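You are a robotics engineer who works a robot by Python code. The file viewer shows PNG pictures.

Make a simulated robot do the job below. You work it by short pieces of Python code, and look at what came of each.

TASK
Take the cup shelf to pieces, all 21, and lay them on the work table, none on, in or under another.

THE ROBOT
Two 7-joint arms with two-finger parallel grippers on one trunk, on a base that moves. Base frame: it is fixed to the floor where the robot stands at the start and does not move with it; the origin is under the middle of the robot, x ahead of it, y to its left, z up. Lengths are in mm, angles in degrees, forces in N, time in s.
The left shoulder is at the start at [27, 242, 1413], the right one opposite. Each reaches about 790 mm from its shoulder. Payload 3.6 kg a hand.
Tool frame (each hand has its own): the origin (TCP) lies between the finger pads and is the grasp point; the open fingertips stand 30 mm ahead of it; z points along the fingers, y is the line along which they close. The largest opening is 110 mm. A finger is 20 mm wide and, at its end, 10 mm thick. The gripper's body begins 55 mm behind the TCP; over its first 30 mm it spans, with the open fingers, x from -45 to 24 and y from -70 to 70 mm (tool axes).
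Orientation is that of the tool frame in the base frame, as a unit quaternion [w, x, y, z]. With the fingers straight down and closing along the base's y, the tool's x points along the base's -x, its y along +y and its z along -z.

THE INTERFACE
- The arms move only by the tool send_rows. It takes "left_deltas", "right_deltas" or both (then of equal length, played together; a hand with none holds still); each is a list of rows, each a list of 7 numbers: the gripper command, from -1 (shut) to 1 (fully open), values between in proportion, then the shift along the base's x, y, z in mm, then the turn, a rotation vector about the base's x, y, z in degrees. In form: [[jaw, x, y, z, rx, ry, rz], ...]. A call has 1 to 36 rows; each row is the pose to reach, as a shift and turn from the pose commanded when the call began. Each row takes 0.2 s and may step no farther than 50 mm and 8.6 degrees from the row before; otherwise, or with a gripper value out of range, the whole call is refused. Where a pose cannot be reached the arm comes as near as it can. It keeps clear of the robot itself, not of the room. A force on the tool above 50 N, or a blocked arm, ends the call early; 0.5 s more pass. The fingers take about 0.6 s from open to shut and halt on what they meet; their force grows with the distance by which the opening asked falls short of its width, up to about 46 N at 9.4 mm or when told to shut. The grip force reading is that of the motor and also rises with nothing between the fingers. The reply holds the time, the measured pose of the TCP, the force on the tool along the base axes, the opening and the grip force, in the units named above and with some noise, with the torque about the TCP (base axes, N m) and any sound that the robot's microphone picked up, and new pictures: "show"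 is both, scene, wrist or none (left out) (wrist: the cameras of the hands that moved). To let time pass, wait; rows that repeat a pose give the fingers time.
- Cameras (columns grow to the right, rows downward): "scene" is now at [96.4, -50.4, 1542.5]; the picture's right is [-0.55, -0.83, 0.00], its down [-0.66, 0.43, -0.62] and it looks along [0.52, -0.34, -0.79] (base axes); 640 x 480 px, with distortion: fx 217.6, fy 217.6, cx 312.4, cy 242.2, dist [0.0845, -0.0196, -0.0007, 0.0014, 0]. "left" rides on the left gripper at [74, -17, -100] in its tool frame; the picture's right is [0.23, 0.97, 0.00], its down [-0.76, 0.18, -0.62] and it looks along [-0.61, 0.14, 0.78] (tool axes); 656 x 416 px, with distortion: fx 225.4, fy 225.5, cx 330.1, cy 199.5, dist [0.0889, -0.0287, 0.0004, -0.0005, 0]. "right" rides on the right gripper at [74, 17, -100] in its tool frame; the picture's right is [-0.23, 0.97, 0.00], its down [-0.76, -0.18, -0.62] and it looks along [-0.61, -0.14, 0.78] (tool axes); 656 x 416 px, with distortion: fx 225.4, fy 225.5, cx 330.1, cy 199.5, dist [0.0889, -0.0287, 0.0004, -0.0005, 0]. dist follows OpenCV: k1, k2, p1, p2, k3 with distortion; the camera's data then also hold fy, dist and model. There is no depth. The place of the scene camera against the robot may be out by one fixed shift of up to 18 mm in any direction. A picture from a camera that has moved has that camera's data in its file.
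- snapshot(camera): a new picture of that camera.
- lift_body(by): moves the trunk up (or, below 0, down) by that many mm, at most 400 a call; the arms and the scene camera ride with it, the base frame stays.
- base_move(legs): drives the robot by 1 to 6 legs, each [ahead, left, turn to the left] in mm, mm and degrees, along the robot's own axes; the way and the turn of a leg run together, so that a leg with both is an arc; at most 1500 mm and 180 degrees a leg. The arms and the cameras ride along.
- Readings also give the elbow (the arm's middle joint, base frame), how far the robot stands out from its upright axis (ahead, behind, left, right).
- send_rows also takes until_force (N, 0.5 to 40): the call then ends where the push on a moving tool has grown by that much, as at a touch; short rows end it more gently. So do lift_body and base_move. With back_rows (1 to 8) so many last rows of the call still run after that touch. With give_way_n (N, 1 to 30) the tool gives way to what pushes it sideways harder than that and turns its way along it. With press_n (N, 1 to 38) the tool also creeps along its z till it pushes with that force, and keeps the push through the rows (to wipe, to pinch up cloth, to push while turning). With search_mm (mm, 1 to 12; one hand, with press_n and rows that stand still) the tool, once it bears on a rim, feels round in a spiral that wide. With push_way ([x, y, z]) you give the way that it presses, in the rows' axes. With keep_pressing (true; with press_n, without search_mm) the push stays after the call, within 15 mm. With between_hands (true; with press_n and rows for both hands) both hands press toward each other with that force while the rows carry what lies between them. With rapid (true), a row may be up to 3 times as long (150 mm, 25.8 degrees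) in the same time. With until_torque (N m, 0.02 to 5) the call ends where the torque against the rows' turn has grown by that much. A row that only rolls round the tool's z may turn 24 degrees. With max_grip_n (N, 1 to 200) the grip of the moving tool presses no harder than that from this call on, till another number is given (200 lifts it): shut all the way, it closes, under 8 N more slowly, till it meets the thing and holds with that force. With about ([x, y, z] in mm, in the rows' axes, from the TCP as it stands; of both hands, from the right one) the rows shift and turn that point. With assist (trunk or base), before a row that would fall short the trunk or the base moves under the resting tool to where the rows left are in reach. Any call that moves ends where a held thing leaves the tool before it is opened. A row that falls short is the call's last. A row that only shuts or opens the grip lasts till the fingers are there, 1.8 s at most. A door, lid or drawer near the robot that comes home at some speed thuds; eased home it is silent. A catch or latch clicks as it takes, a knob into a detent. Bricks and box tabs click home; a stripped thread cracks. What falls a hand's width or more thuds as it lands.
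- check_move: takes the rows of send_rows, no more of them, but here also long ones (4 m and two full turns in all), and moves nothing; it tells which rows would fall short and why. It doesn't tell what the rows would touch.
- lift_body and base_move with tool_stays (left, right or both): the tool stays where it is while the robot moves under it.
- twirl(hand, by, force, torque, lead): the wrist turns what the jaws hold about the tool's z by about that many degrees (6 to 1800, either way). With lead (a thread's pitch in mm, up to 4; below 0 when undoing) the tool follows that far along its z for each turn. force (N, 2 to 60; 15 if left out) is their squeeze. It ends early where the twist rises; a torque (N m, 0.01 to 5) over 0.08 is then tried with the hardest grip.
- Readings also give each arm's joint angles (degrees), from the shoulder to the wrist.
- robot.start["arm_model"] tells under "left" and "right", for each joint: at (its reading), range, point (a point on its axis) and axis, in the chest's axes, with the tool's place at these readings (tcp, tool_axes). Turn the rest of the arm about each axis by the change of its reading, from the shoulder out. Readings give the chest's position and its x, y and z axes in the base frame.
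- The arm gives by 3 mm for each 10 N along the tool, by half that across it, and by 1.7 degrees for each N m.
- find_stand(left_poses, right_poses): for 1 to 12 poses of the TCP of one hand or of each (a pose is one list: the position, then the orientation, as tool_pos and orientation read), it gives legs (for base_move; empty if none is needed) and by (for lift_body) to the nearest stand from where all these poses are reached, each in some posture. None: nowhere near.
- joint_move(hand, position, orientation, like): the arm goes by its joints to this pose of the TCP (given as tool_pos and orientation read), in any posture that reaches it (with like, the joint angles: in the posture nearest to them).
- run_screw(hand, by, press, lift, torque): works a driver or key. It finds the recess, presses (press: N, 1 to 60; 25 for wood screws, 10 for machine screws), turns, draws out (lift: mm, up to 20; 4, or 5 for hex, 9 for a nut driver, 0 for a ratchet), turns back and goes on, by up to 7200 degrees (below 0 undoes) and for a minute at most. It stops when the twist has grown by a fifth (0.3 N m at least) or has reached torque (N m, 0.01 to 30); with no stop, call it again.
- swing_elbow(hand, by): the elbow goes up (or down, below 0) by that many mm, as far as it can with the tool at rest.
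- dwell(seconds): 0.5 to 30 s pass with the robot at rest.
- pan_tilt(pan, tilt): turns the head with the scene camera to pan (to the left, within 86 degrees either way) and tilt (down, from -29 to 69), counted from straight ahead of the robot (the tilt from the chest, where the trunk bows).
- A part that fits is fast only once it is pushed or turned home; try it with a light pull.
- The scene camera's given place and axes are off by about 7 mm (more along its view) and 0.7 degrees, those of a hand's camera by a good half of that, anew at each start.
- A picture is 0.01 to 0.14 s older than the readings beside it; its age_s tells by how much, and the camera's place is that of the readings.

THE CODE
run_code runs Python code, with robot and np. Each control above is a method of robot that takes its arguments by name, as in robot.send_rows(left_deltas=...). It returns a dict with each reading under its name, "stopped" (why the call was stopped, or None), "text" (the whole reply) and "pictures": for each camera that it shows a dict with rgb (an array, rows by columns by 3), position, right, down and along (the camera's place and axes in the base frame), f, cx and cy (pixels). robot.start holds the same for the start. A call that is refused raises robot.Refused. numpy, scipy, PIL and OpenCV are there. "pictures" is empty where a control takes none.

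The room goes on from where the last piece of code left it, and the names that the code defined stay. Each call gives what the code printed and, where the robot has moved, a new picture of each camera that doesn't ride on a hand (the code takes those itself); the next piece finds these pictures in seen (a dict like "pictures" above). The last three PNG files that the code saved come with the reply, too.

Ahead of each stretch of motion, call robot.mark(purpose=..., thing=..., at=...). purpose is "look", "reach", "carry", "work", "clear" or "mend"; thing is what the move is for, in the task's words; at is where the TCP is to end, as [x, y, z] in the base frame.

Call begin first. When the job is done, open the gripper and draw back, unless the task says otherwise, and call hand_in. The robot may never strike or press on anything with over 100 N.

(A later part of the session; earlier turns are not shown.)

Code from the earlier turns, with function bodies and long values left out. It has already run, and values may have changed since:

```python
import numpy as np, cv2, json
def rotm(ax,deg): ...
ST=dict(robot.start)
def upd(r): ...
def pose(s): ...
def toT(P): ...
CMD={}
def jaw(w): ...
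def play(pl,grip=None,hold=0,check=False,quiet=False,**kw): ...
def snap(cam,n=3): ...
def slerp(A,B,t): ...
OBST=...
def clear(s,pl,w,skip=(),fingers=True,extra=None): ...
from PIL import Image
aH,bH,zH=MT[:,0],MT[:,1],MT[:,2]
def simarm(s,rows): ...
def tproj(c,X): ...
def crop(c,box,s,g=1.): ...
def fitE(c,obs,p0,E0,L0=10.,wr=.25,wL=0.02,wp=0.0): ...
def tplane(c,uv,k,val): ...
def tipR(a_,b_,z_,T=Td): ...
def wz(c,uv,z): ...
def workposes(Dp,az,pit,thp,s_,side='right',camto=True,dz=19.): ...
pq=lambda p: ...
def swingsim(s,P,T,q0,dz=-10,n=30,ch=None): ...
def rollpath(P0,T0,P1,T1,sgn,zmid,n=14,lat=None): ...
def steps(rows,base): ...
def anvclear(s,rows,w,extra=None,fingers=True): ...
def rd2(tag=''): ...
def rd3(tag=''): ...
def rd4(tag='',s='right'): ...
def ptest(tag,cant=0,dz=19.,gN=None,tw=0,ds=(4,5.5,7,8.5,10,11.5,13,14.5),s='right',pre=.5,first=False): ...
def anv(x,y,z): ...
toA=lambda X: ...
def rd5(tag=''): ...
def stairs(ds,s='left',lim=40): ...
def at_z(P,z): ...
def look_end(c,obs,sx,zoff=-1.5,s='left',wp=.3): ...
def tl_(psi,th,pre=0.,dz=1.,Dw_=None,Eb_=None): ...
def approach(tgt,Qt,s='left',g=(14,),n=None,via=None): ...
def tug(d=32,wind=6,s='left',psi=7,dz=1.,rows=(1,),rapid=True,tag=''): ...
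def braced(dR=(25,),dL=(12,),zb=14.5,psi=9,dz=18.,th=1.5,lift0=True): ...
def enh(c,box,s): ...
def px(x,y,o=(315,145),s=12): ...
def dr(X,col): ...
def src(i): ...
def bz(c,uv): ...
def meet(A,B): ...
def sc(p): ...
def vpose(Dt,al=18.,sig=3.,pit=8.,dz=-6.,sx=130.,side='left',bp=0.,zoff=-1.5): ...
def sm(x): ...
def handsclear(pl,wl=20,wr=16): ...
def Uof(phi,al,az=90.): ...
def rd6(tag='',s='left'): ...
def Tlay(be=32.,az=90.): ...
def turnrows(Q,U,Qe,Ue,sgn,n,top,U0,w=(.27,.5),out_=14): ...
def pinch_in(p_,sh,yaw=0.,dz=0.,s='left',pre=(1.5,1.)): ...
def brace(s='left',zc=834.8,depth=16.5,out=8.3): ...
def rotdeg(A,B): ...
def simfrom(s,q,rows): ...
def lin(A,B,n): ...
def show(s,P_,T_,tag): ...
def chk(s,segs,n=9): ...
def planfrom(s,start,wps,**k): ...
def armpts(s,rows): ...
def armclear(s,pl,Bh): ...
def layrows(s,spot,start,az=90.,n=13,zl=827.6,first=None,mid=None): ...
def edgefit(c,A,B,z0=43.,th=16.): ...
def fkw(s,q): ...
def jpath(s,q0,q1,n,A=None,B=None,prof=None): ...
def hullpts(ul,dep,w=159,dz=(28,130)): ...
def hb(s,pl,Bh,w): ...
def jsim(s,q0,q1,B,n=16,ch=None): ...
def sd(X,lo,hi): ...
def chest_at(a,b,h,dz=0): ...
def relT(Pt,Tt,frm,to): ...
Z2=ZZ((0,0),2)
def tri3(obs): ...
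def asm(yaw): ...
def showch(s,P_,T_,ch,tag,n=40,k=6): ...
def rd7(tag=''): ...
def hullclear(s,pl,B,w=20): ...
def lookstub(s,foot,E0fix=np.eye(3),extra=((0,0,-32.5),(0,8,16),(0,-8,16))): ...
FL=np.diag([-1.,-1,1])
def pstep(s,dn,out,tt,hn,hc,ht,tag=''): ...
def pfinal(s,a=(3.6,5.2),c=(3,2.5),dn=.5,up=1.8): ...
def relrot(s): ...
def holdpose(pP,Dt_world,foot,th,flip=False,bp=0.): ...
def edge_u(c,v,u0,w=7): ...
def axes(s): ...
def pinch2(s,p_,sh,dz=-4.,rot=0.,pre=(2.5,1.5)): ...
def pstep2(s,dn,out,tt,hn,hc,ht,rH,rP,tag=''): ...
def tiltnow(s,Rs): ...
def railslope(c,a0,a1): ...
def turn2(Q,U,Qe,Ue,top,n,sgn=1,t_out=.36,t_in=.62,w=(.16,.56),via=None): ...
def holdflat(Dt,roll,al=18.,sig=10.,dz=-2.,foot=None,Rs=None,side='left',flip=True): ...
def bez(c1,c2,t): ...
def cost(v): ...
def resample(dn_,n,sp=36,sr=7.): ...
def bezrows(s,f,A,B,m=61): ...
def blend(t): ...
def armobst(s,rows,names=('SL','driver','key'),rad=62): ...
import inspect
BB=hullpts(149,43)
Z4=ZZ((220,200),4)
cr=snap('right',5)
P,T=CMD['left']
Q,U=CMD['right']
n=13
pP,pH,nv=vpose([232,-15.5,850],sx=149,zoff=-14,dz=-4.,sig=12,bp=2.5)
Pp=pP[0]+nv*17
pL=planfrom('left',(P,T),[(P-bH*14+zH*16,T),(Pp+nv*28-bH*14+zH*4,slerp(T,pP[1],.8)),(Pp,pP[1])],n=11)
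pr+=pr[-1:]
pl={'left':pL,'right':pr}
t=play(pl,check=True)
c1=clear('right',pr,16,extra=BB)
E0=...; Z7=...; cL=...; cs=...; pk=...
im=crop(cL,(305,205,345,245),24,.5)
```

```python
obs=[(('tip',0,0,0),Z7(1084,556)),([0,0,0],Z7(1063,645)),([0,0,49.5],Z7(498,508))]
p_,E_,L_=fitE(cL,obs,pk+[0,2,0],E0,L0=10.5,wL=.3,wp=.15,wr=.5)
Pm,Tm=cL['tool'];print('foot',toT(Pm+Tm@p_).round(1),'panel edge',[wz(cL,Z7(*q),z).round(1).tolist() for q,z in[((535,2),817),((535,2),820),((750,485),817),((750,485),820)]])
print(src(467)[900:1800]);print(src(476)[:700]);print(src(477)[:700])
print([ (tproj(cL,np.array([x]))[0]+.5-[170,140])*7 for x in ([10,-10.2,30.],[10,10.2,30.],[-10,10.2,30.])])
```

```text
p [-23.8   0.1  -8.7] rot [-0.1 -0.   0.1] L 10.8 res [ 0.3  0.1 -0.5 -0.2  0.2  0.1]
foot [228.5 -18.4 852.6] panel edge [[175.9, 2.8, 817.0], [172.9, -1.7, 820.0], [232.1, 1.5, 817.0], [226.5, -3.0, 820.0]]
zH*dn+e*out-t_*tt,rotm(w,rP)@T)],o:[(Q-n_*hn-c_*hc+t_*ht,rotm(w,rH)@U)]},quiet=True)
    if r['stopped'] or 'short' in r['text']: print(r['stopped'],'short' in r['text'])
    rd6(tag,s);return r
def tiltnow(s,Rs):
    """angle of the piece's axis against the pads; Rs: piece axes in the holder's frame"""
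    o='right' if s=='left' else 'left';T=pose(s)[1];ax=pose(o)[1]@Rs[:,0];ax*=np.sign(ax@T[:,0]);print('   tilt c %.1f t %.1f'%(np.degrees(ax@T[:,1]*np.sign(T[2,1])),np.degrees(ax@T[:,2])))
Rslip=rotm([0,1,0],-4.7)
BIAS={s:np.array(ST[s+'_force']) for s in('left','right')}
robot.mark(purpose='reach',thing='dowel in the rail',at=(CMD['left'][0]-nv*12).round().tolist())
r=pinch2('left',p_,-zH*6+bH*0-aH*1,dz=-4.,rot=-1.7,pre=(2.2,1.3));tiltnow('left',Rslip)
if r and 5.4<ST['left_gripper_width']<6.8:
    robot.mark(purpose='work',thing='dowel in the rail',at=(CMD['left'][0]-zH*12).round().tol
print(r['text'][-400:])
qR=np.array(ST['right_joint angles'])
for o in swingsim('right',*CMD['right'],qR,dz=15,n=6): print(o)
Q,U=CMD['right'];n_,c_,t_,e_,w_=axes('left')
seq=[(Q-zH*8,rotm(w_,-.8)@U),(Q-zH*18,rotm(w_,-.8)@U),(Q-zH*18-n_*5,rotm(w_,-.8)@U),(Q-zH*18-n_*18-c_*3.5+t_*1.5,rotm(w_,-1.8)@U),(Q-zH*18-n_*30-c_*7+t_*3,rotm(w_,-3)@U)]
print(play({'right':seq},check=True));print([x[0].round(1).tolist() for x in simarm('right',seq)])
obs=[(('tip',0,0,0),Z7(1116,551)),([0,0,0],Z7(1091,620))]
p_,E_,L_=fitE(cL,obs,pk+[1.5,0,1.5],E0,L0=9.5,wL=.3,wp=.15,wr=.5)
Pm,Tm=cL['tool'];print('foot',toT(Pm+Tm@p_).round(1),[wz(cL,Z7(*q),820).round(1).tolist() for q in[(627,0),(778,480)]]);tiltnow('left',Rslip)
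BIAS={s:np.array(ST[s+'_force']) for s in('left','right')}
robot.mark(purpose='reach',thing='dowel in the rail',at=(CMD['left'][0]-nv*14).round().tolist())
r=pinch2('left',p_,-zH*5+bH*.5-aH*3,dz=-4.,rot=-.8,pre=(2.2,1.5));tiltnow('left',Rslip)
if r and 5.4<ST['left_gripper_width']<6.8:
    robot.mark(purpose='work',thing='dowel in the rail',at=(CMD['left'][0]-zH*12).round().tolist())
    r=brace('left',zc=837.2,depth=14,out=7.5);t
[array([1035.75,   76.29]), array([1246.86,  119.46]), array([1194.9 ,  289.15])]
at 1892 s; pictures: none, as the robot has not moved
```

```python
obs=[(('tip',0,0,0),Z7(1084,556)),([0,0,0],Z7(1063,645)),([0,0,51],Z7(498,508))]
p_,E_,L_=fitE(cL,obs,pk+[0,1.5,0],E0,L0=10.5,wL=.3,wp=.15,wr=.5)
print('foot',toT(Pm+Tm@p_).round(1));Rs=np.eye(3);tiltnow('left',Rs)
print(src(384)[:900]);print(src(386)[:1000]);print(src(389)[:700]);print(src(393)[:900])
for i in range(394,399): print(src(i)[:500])
```

```text
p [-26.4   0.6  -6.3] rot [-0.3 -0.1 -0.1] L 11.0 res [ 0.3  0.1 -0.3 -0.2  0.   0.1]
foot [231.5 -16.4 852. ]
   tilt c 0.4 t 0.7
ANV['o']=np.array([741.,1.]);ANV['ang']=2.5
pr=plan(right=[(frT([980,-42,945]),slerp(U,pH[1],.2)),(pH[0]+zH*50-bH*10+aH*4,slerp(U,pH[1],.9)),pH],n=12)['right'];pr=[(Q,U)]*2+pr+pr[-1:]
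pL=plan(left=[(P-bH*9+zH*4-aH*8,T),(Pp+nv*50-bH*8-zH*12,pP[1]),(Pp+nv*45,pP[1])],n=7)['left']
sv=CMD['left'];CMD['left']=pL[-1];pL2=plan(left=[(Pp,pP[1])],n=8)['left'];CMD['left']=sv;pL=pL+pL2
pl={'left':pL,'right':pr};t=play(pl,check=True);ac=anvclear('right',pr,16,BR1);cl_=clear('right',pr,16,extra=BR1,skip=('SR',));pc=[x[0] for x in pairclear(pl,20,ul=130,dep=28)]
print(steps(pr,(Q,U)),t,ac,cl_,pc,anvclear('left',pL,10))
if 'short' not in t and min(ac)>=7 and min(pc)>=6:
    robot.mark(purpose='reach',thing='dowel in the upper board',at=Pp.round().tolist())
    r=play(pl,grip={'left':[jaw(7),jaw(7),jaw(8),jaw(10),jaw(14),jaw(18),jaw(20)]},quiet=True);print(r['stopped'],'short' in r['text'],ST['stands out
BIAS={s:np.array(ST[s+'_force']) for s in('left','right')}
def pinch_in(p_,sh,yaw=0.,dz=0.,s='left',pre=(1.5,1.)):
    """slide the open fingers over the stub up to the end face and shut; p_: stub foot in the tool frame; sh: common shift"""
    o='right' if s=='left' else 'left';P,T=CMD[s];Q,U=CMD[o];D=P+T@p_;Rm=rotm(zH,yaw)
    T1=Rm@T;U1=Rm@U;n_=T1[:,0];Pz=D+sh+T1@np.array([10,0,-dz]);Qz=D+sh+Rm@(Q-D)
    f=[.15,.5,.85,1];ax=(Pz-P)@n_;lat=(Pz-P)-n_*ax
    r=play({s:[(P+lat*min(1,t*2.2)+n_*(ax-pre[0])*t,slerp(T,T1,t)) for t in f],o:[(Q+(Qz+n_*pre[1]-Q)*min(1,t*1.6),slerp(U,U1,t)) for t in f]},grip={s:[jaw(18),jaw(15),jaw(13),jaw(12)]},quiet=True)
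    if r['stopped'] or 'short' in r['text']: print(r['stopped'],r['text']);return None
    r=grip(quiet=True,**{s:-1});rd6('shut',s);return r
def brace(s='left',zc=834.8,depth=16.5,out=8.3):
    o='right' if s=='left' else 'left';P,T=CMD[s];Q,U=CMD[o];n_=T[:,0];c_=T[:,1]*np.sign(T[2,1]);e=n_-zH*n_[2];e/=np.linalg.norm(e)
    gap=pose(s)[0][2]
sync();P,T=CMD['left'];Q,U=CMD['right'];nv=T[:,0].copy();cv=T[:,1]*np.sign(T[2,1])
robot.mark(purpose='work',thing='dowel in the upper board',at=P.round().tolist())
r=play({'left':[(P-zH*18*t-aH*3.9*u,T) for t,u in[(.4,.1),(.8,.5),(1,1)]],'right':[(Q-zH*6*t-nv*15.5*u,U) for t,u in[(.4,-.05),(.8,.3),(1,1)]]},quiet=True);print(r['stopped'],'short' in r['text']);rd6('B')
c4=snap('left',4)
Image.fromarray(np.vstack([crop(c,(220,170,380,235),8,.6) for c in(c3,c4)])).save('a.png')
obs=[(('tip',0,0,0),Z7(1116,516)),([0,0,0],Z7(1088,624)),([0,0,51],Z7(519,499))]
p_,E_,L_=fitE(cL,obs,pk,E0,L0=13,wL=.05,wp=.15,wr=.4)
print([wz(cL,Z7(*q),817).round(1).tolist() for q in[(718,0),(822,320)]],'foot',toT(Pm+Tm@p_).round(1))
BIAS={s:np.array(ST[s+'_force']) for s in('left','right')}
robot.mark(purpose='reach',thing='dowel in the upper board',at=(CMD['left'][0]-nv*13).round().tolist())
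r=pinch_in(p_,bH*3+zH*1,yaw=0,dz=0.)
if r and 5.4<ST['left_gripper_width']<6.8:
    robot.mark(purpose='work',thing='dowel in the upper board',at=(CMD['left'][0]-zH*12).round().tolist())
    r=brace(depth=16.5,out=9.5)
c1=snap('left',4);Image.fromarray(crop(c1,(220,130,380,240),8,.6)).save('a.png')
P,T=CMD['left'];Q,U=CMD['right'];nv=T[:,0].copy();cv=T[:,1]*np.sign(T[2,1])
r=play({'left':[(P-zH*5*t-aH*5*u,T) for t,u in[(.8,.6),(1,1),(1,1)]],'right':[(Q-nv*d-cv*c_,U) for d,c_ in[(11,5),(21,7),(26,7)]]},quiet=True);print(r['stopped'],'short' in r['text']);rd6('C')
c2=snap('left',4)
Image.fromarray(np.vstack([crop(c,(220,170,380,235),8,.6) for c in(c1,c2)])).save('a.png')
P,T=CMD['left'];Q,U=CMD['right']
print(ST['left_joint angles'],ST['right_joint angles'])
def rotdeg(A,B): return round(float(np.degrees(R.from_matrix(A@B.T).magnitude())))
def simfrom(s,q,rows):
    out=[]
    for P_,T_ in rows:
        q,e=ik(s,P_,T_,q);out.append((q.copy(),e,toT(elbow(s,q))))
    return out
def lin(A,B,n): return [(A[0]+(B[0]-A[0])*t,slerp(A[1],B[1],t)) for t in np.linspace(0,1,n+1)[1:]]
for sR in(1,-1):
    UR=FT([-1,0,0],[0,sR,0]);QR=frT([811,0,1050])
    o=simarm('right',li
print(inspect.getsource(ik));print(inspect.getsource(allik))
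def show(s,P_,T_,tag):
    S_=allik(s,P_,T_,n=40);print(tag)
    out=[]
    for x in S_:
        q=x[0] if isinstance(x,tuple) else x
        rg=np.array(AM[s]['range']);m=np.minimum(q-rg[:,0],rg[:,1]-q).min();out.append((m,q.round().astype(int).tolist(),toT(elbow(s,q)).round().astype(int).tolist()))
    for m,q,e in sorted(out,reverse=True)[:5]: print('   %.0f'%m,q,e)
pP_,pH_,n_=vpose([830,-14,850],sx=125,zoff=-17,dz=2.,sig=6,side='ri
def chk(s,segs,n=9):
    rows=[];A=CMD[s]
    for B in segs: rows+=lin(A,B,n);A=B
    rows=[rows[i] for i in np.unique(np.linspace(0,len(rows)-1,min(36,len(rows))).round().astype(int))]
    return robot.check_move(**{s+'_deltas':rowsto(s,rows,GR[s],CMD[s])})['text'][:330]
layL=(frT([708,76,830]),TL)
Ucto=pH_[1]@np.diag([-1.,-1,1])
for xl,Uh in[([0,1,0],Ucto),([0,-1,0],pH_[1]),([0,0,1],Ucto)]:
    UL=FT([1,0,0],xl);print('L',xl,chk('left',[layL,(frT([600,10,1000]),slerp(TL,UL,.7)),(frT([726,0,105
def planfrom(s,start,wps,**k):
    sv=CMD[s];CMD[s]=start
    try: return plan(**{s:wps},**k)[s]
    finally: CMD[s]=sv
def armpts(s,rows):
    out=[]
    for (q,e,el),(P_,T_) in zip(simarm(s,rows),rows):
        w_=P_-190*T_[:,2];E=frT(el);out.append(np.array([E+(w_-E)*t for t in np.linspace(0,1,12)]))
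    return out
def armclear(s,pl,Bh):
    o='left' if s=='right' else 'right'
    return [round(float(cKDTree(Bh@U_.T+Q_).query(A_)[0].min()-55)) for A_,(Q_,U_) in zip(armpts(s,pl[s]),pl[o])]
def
at 1892 s; pictures: none, as the robot has not moved
```

```python
BIAS={s:np.array(ST[s+'_force']) for s in('left','right')}
robot.mark(purpose='reach',thing='dowel in the lower board',at=(CMD['left'][0]-nv*14).round().tolist())
r=pinch2('left',p_-[0,.6,0],-zH*5-aH*1,dz=-3.,rot=0.,pre=(2.3,1.5));tiltnow('left',Rs)
if r and 5.4<ST['left_gripper_width']<6.8:
    robot.mark(purpose='work',thing='dowel in the lower board',at=(CMD['left'][0]-zH*12).round().tolist())
    r=brace('left',zc=835.,depth=14,out=7.2);tiltnow('left',Rs)
c1=snap('left',4);Image.fromarray(crop(c1,(220,130,380,240),8,.6)).save('a.png');print(ST['right_joint angles'])
```

```text
shut t 1894.4 |P| 5.2 |H| 8.3 P(n,c,t) [ 4.9 -0.5  0.4] Ptab [-4.7  1.4  1.5] H(n,c,t) [-4.7 -0.9 -0.8] MH [ 0.02  0.22 -0.03] MP [-0.01 -0.19 -0.04] p [222.3 -12.  849.1] sep 159.7 w 6.3 15.9
   tilt c -0.2 t 1.0
None False gap 14.1 Fn 4.8 Hc -0.2
press t 1895.8 |P| 30.4 |H| 7.3 P(n,c,t) [ 1.7 29.3 -5.8] Ptab [ 7.  -3.2 29.4] H(n,c,t) [ 4.8 -2.  -0. ] MH [-0.03 -0.11 -0.09] MP [-0.82  0.09 -0.22] p [222.7 -12.8 833.5] sep 157.7 w 5.9 15.9
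   tilt c 0.2 t 1.7
[25.6, 34.3, -40.4, 99.3, 79.4, -95.0, -11.7]
at 1896 s; pictures: scene, a.png
```

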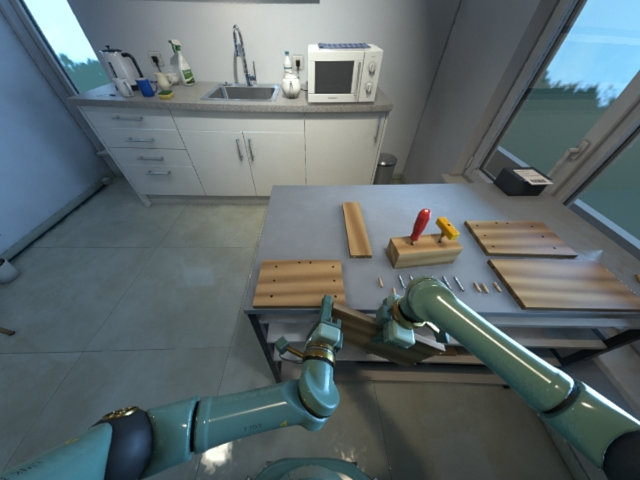

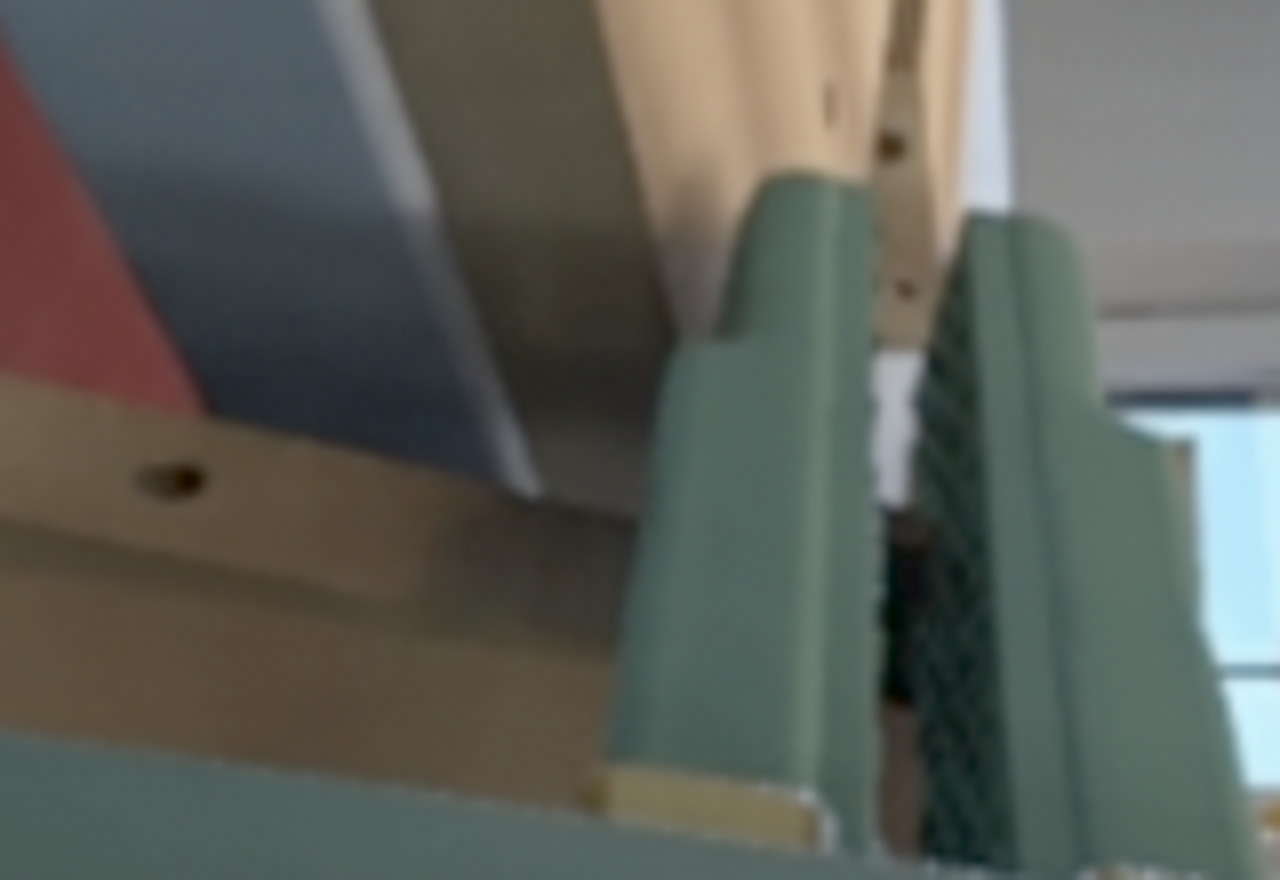

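```python
r=pstep2('left',5.0,1.7,.7,13,2.8,1.0,-.85,.4,'B');tiltnow('left',Rs)
c2=snap('left',4);Image.fromarray(np.vstack([crop(c,(220,170,380,235),8,.6) for c in(c1,c2)])).save('a.png')
```

```text
B t 1896.4 |P| 38.2 |H| 32.8 P(n,c,t) [-7.7 36.9 -3.5] Ptab [18.8 -2.3 33.2] H(n,c,t) [34.  -0.2  1.1] MH [ 0.05 -0.32 -0.32] MP [-1.15  0.78  0.  ] p [222.  -14.1 831.8] sep 158.9 w 5.8 15.9
   tilt c 0.4 t 2.4
at 1896 s; pictures: scene, a.png
```

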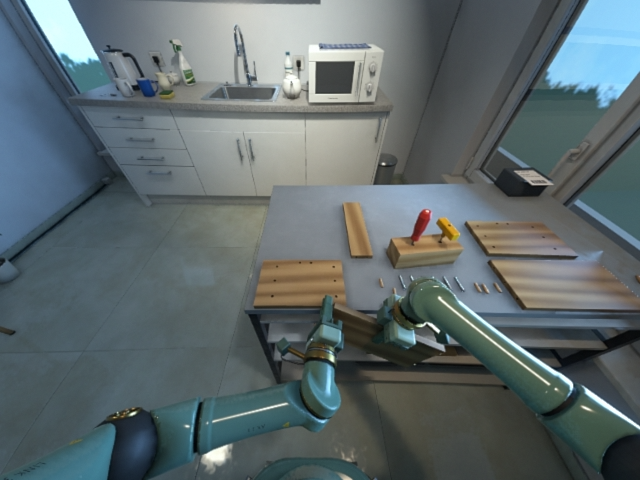

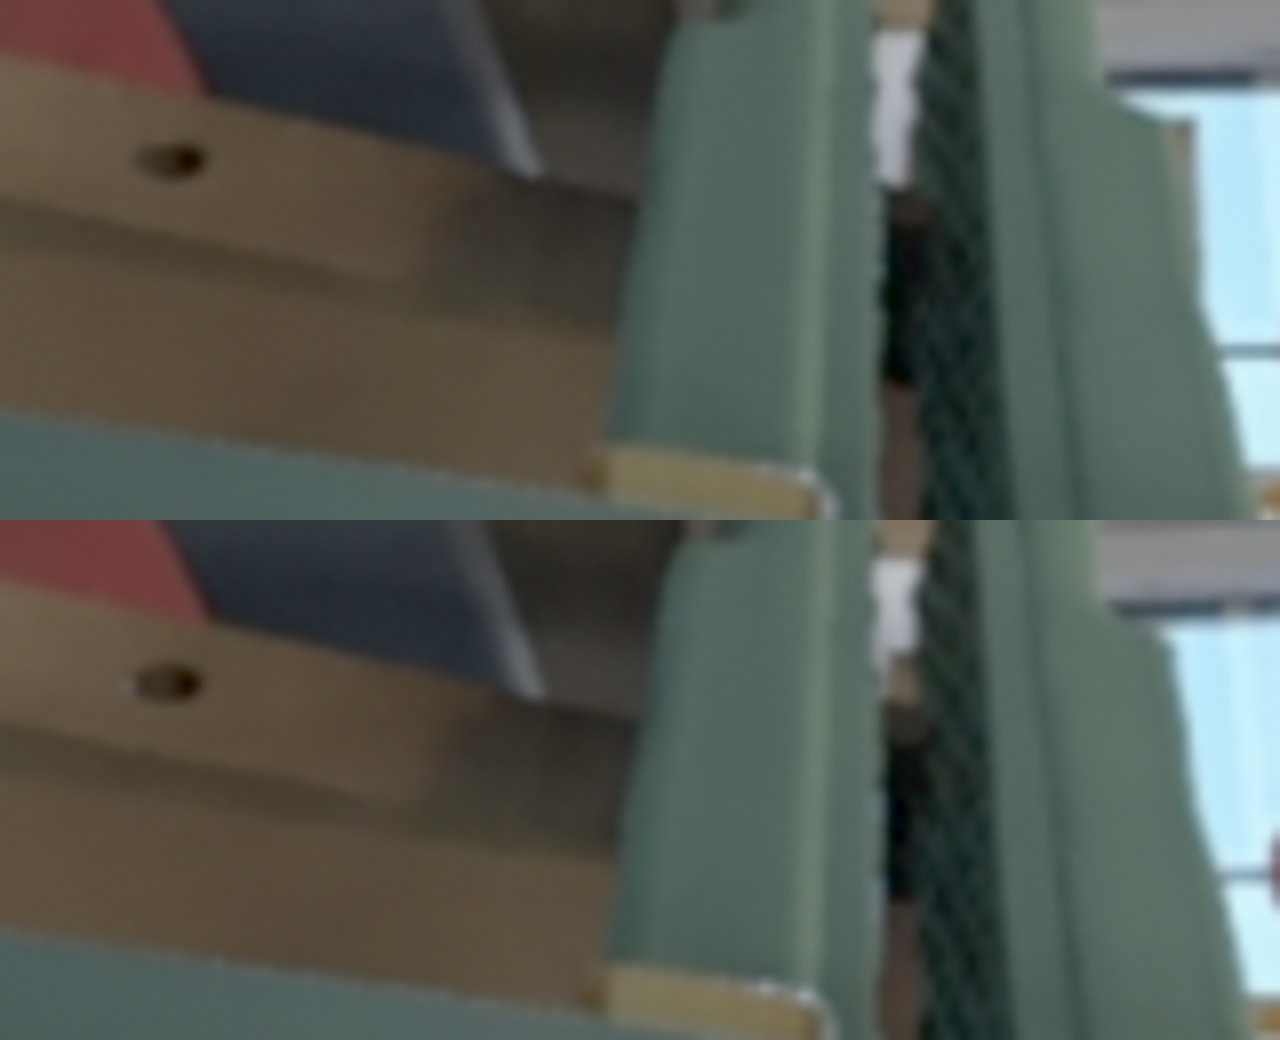

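```python
r=pstep2('left',3.2,1.0,.5,1.5,3.2,1.2,-1.3,.2,'B2');tiltnow('left',Rs)
c3=snap('left',4);Image.fromarray(np.vstack([crop(c,(220,170,380,235),8,.6) for c in(c2,c3)])).save('a.png')
```

```text
B2 t 1896.9 |P| 45.6 |H| 30.4 P(n,c,t) [-4.3 44.9 -3.1] Ptab [18.6 -0.7 41.7] H(n,c,t) [32.   3.9  0.3] MH [-0.1  -0.1   0.36] MP [-1.36  0.81 -0.1 ] p [222.  -14.4 831.3] sep 160.2 w 5.7 15.9
   tilt c 0.1 t 2.1
at 1897 s; pictures: scene, a.png
```

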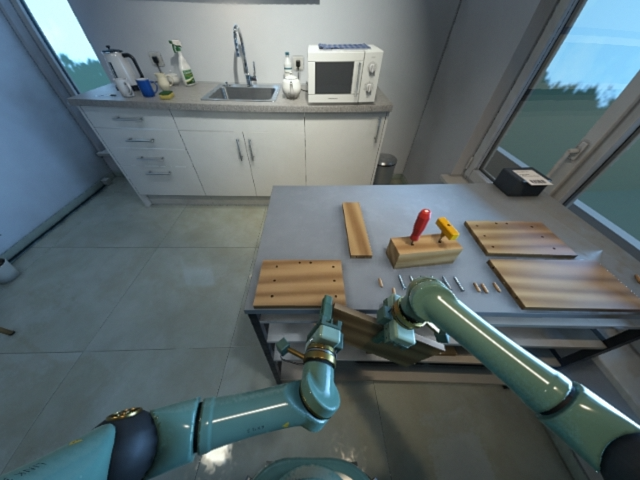

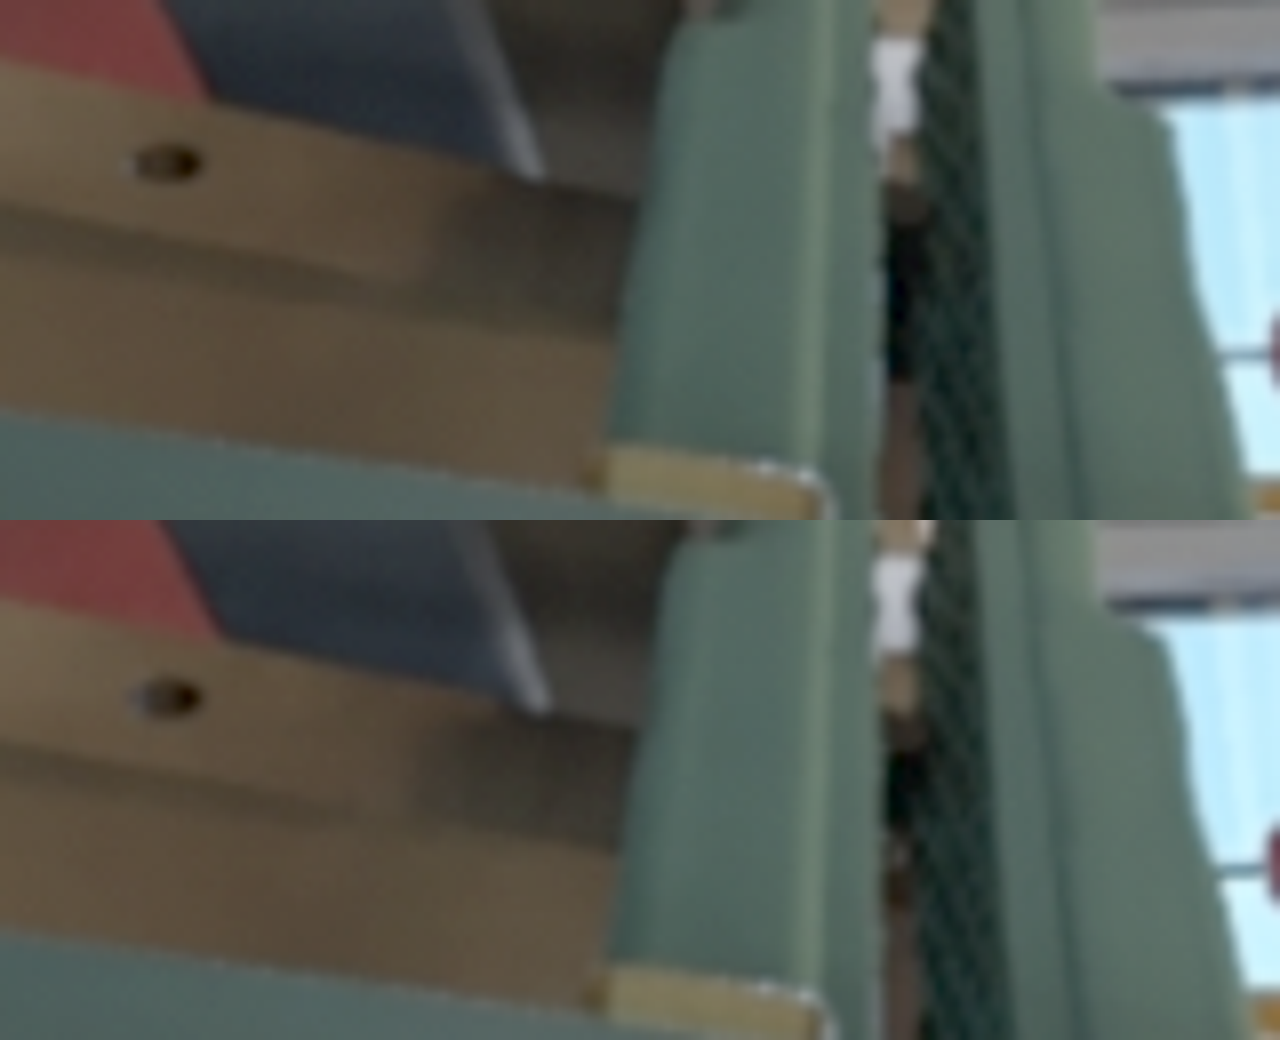

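```python
Q,U=CMD['right'];n_,c_,t_,e_,w_=axes('left')
r=play({'right':[(Q-n_*3.2-c_*.5,rotm(w_,-.2)@U)]},quiet=True);print(r['stopped']);rd6('B3','left');tiltnow('left',Rs);c4=snap('left',4)
Image.fromarray(np.vstack([crop(c,(220,170,380,235),8,.6) for c in(c3,c4)])).save('a.png')
```

```text
None
B3 t 1897.4 |P| 44.6 |H| 31.4 P(n,c,t) [-6.2 43.7 -2.9] Ptab [19.9 -1.  39.9] H(n,c,t) [32.9  4.2 -3.6] MH [-0.03  0.37  0.29] MP [-1.46  0.96 -0.  ] p [221.9 -13.3 832.1] sep 163.4 w 5.6 15.9
   tilt c 0.1 t 1.5
at 1897 s; pictures: scene, a.png
```

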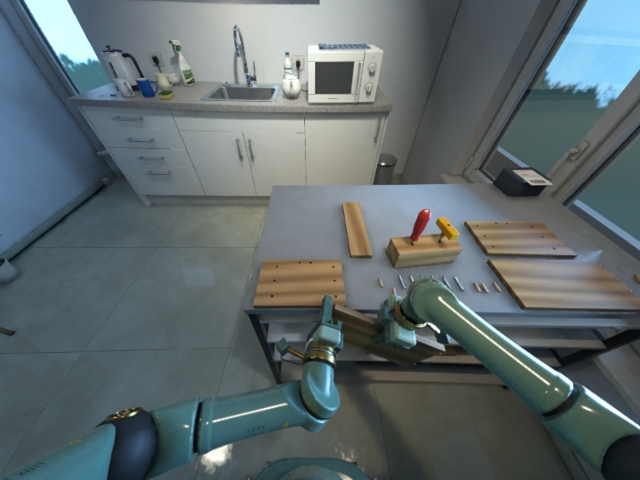

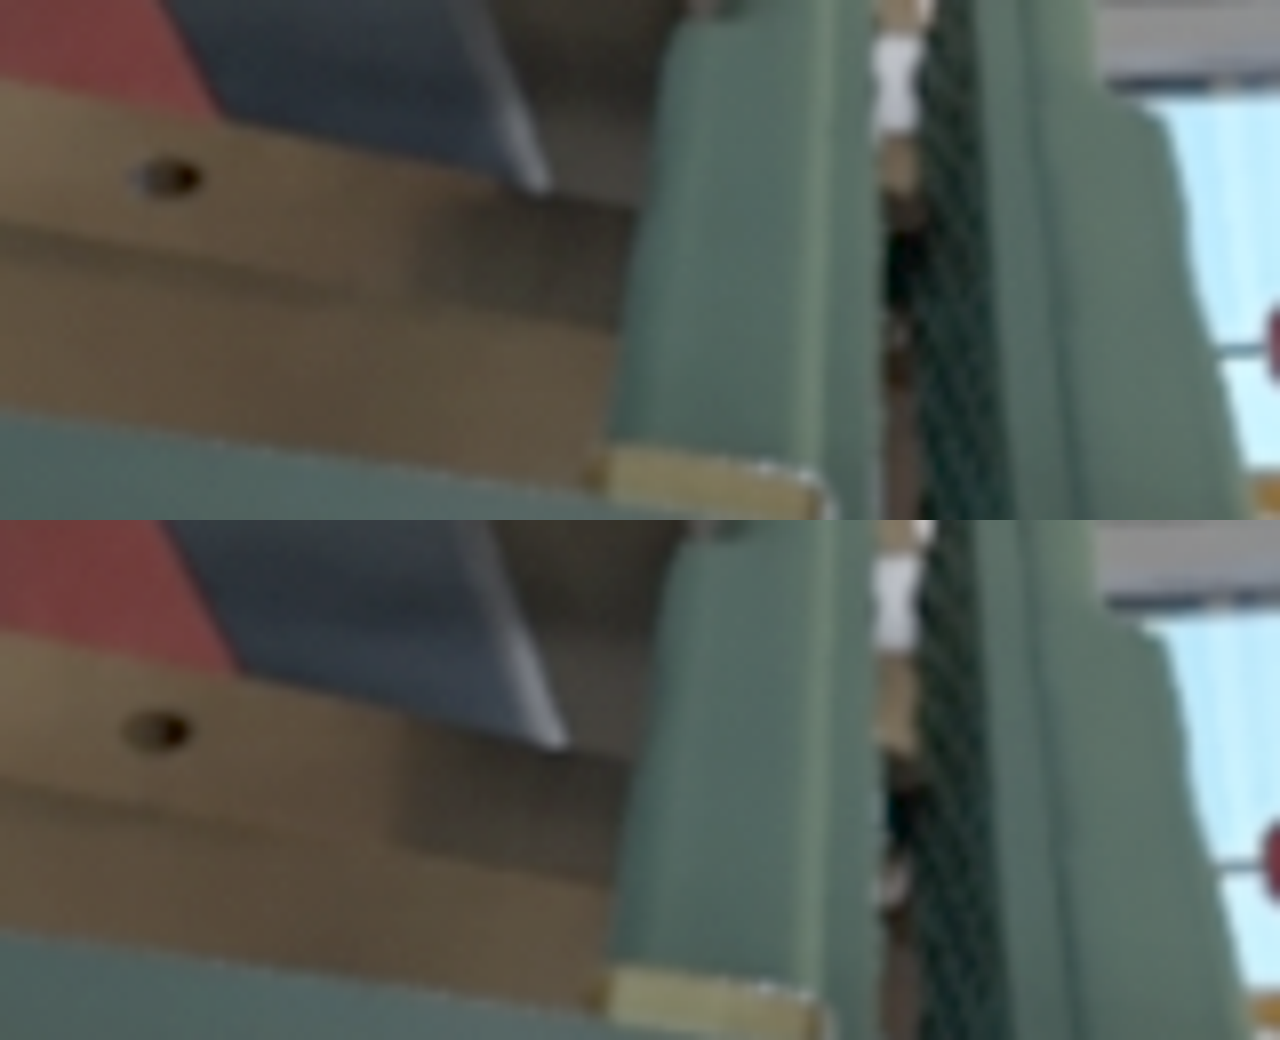

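```python
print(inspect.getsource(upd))
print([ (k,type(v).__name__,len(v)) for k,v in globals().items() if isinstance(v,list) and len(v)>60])
print({k:v for k,v in ST.items() if 'grip' in k})
Image.fromarray(np.hstack([crop(c,(318,180,346,225),12,.5) for c in(c1,c2,c3,c4)])).save('a.png')
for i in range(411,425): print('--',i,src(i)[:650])
```

```text
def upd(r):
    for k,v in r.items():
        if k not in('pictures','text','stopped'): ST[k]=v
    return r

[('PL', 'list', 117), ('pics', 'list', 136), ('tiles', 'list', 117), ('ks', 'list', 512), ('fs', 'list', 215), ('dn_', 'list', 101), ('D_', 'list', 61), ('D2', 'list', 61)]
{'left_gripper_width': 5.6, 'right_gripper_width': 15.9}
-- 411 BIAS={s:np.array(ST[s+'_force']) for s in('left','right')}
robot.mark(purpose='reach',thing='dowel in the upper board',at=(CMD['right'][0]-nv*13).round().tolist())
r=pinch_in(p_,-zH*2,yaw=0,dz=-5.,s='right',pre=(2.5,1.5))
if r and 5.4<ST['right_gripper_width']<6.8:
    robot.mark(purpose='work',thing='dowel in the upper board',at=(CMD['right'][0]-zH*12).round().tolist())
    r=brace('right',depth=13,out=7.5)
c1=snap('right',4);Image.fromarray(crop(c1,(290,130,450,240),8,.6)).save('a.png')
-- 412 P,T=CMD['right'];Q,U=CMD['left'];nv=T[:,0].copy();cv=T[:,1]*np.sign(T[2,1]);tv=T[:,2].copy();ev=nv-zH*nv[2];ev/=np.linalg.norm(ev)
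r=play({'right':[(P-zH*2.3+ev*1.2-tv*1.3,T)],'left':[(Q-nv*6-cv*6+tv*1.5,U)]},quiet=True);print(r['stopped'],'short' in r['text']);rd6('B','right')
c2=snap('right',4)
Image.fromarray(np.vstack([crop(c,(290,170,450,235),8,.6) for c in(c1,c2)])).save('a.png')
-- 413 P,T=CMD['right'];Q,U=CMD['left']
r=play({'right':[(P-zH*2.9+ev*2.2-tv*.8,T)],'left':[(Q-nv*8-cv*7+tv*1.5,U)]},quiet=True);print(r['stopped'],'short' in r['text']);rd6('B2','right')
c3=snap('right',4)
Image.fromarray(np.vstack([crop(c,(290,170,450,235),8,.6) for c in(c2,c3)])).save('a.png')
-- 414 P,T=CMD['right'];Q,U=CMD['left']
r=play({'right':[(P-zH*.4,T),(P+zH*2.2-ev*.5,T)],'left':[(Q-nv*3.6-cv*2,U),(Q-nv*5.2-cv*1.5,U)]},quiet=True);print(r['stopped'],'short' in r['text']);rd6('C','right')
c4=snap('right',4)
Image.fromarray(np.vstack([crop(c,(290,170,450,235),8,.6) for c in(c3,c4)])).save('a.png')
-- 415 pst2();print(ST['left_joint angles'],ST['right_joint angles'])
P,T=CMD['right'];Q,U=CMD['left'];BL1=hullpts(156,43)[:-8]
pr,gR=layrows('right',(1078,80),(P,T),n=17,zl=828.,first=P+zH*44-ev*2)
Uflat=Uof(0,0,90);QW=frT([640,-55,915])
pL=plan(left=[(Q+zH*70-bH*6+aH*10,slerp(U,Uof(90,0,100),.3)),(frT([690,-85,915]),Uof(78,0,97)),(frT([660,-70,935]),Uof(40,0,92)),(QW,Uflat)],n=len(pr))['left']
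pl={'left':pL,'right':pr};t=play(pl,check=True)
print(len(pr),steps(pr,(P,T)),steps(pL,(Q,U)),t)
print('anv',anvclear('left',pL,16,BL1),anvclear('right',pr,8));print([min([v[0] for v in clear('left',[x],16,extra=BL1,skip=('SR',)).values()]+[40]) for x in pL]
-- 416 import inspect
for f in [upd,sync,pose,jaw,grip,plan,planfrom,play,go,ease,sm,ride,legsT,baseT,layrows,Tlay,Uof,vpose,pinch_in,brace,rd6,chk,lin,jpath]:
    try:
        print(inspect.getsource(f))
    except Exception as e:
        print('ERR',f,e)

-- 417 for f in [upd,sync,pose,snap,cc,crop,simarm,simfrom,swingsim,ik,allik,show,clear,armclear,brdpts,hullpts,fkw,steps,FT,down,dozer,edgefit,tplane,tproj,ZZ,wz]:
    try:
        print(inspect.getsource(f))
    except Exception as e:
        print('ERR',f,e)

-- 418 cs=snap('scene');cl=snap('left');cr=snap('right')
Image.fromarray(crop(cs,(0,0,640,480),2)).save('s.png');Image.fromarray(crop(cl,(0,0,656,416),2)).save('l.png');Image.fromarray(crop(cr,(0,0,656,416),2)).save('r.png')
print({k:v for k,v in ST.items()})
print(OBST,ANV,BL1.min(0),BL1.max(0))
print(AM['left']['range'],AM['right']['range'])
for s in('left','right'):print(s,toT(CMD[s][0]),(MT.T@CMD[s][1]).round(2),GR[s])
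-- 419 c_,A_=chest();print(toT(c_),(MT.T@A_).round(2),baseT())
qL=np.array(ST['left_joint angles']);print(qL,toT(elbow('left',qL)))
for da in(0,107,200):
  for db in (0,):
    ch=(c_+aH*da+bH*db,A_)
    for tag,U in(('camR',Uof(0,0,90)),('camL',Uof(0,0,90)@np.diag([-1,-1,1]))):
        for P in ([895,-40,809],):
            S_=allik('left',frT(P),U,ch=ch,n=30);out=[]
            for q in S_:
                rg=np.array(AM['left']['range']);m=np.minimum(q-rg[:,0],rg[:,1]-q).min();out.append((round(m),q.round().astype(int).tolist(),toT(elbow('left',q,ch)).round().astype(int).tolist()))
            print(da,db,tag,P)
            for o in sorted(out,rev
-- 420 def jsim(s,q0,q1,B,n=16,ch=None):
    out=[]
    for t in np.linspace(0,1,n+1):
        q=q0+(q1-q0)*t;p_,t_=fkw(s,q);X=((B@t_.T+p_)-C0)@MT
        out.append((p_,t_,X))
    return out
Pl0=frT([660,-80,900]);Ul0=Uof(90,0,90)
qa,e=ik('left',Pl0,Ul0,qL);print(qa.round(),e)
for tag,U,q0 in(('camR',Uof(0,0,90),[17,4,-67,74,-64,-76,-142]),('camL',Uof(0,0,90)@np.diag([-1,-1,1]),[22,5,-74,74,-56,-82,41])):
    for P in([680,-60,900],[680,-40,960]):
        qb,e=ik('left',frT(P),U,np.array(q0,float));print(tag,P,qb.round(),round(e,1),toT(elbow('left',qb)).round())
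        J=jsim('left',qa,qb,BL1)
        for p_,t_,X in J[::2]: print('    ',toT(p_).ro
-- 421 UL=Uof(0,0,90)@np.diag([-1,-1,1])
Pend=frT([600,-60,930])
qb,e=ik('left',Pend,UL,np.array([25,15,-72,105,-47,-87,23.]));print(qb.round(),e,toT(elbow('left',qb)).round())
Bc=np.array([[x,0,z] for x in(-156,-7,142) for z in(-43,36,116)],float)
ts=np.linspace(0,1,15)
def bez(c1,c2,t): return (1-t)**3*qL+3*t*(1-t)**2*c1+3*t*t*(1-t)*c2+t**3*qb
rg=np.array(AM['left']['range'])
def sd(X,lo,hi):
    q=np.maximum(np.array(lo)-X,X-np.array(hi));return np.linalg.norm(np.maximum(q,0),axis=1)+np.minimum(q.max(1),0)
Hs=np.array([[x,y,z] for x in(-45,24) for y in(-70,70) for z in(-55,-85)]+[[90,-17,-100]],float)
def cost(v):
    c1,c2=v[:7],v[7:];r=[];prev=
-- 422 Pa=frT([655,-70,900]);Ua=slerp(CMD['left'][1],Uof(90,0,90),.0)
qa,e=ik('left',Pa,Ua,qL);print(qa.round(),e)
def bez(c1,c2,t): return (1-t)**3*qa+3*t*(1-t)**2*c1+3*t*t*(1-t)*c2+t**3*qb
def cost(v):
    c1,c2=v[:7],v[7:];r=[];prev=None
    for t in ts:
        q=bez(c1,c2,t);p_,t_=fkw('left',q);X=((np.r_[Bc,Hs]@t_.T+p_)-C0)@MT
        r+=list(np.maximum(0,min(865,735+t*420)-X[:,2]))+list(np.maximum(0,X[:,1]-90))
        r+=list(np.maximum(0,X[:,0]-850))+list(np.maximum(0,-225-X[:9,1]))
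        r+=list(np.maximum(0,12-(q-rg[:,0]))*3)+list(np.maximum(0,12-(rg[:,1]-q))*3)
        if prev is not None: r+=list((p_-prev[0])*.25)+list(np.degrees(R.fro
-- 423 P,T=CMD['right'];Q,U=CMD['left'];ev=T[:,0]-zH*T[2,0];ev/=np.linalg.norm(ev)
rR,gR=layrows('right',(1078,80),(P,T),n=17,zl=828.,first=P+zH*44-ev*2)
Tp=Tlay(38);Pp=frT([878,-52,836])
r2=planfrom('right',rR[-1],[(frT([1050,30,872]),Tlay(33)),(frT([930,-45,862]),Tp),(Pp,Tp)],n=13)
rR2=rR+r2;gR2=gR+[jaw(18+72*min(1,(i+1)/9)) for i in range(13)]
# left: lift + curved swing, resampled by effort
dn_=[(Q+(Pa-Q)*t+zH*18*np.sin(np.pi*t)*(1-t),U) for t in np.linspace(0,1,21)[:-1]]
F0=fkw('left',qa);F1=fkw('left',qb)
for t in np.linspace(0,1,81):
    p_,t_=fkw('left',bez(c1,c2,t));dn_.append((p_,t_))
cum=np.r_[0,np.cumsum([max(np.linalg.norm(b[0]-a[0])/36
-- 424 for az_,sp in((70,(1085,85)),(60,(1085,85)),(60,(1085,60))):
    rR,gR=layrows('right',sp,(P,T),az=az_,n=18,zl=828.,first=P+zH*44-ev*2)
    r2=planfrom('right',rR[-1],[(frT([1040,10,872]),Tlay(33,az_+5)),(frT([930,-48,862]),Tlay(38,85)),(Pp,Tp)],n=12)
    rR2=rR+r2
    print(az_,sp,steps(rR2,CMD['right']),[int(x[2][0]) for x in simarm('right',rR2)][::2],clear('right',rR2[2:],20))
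at 1897 s; pictures: a.png
```

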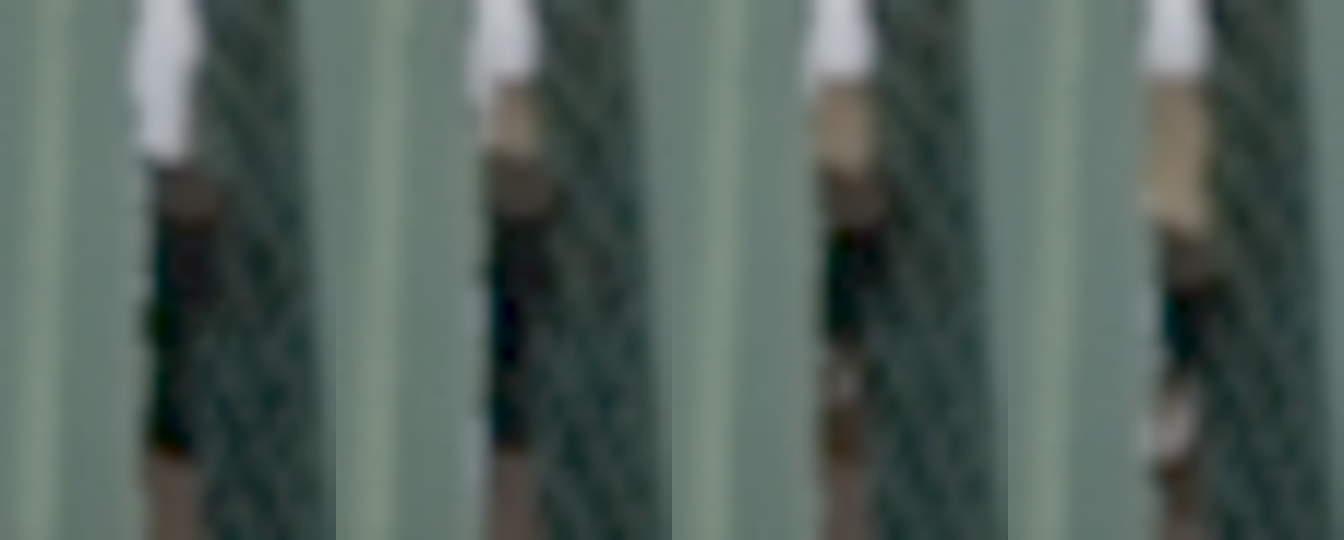

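```python
def edge_v(c,u,v0,w=4):
    im=c['rgb'].astype(float);x=im[int(v0)-w:int(v0)+w+1,u-1:u+2].mean(1);g=np.abs(np.diff(x,axis=0)).sum(1);i=g.argmax();lo,hi=max(0,i-2),min(len(g),i+3)
    return int(v0)-w+.5+(g[lo:hi]*np.arange(lo,hi)).sum()/g[lo:hi].sum()
def endtilt(c,p,E,us=(120,140,160,180,200,225,240,270,282)):
    """far edge of the end face against its predicted line; residual along n"""
    L=np.array([p+E@np.array([0,8,z]) for z in np.linspace(0,125,60)]);px=tproj(c,L);out=[]
    for u in us:
        v0=np.interp(u,px[::-1,0],px[::-1,1]);z=np.interp(u,px[::-1,0],np.linspace(0,125,60)[::-1])
        v=edge_v(c,u,round(v0));X=p+E@np.array([0,8,z]);d=tproj(c,np.array([X,X+E[:,0]]));dv=(d[1,1]-d[0,1])-(d[1,0]-d[0,0])*(px[0,1]-px[-1,1])/(px[0,0]-px[-1,0])
        out.append((z,(v-v0)/dv))
    out=np.array(out);pf=np.polyfit(out[:,0],out[:,1],1);print(out.round(1).tolist(),'slope %.2f deg off %.1f'%(np.degrees(pf[0]),pf[1]))
E_now=pose('left')[1].T@pose('right')[1]@FL;print(E_now.round(3))
endtilt(cL,p_,E0,us=(172,185,198,210,225,240,250))
for c,x in((c1,-10.),(c2,-10.3),(c3,-11.5),(c4,-14.7)):
    endtilt(c,np.array([x,0.6,-3.]),E_now,us=(150,170,190,210,225,238,260,275,285))
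Image.fromarray(crop(c4,(100,60,420,260),4,.6)).save('a.png')
```

```text
[[ 1.   -0.03  0.  ]
 [ 0.    0.03 -1.  ]
 [ 0.03  1.    0.03]]
[[96.0, 0.2], [88.4, 0.3], [80.6, 2.5], [73.4, 0.5], [64.1, 0.2], [54.7, 0.4], [48.4, 2.7]] slope -1.29 deg off 2.6
[[99.3, 2.2], [89.4, -1.4], [79.1, -0.7], [68.6, -1.2], [60.4, 2.2], [53.2, -1.4], [40.6, 2.3], [31.7, 2.1], [25.7, 2.3]] slope -1.71 deg off 2.5
[[97.4, -0.5], [87.5, 1.1], [77.3, -0.7], [66.7, 1.8], [58.6, 2.2], [51.3, -0.3], [38.7, 1.1], [29.9, 0.1], [23.9, 2.9]] slope -1.25 deg off 2.1
[[98.6, 1.9], [88.7, 2.5], [78.5, 2.3], [67.9, 2.2], [59.7, 2.1], [52.4, -2.1], [39.8, 2.1], [30.9, 2.1], [24.9, 1.8]] slope 0.53 deg off 1.1
[[100.2, -1.1], [90.1, 0.8], [79.7, 1.6], [69.0, -2.0], [60.7, -2.2], [53.4, -0.6], [40.6, -2.1], [31.6, 1.7], [25.5, 2.9]] slope -1.17 deg off 1.2
at 1897 s; pictures: a.png
```

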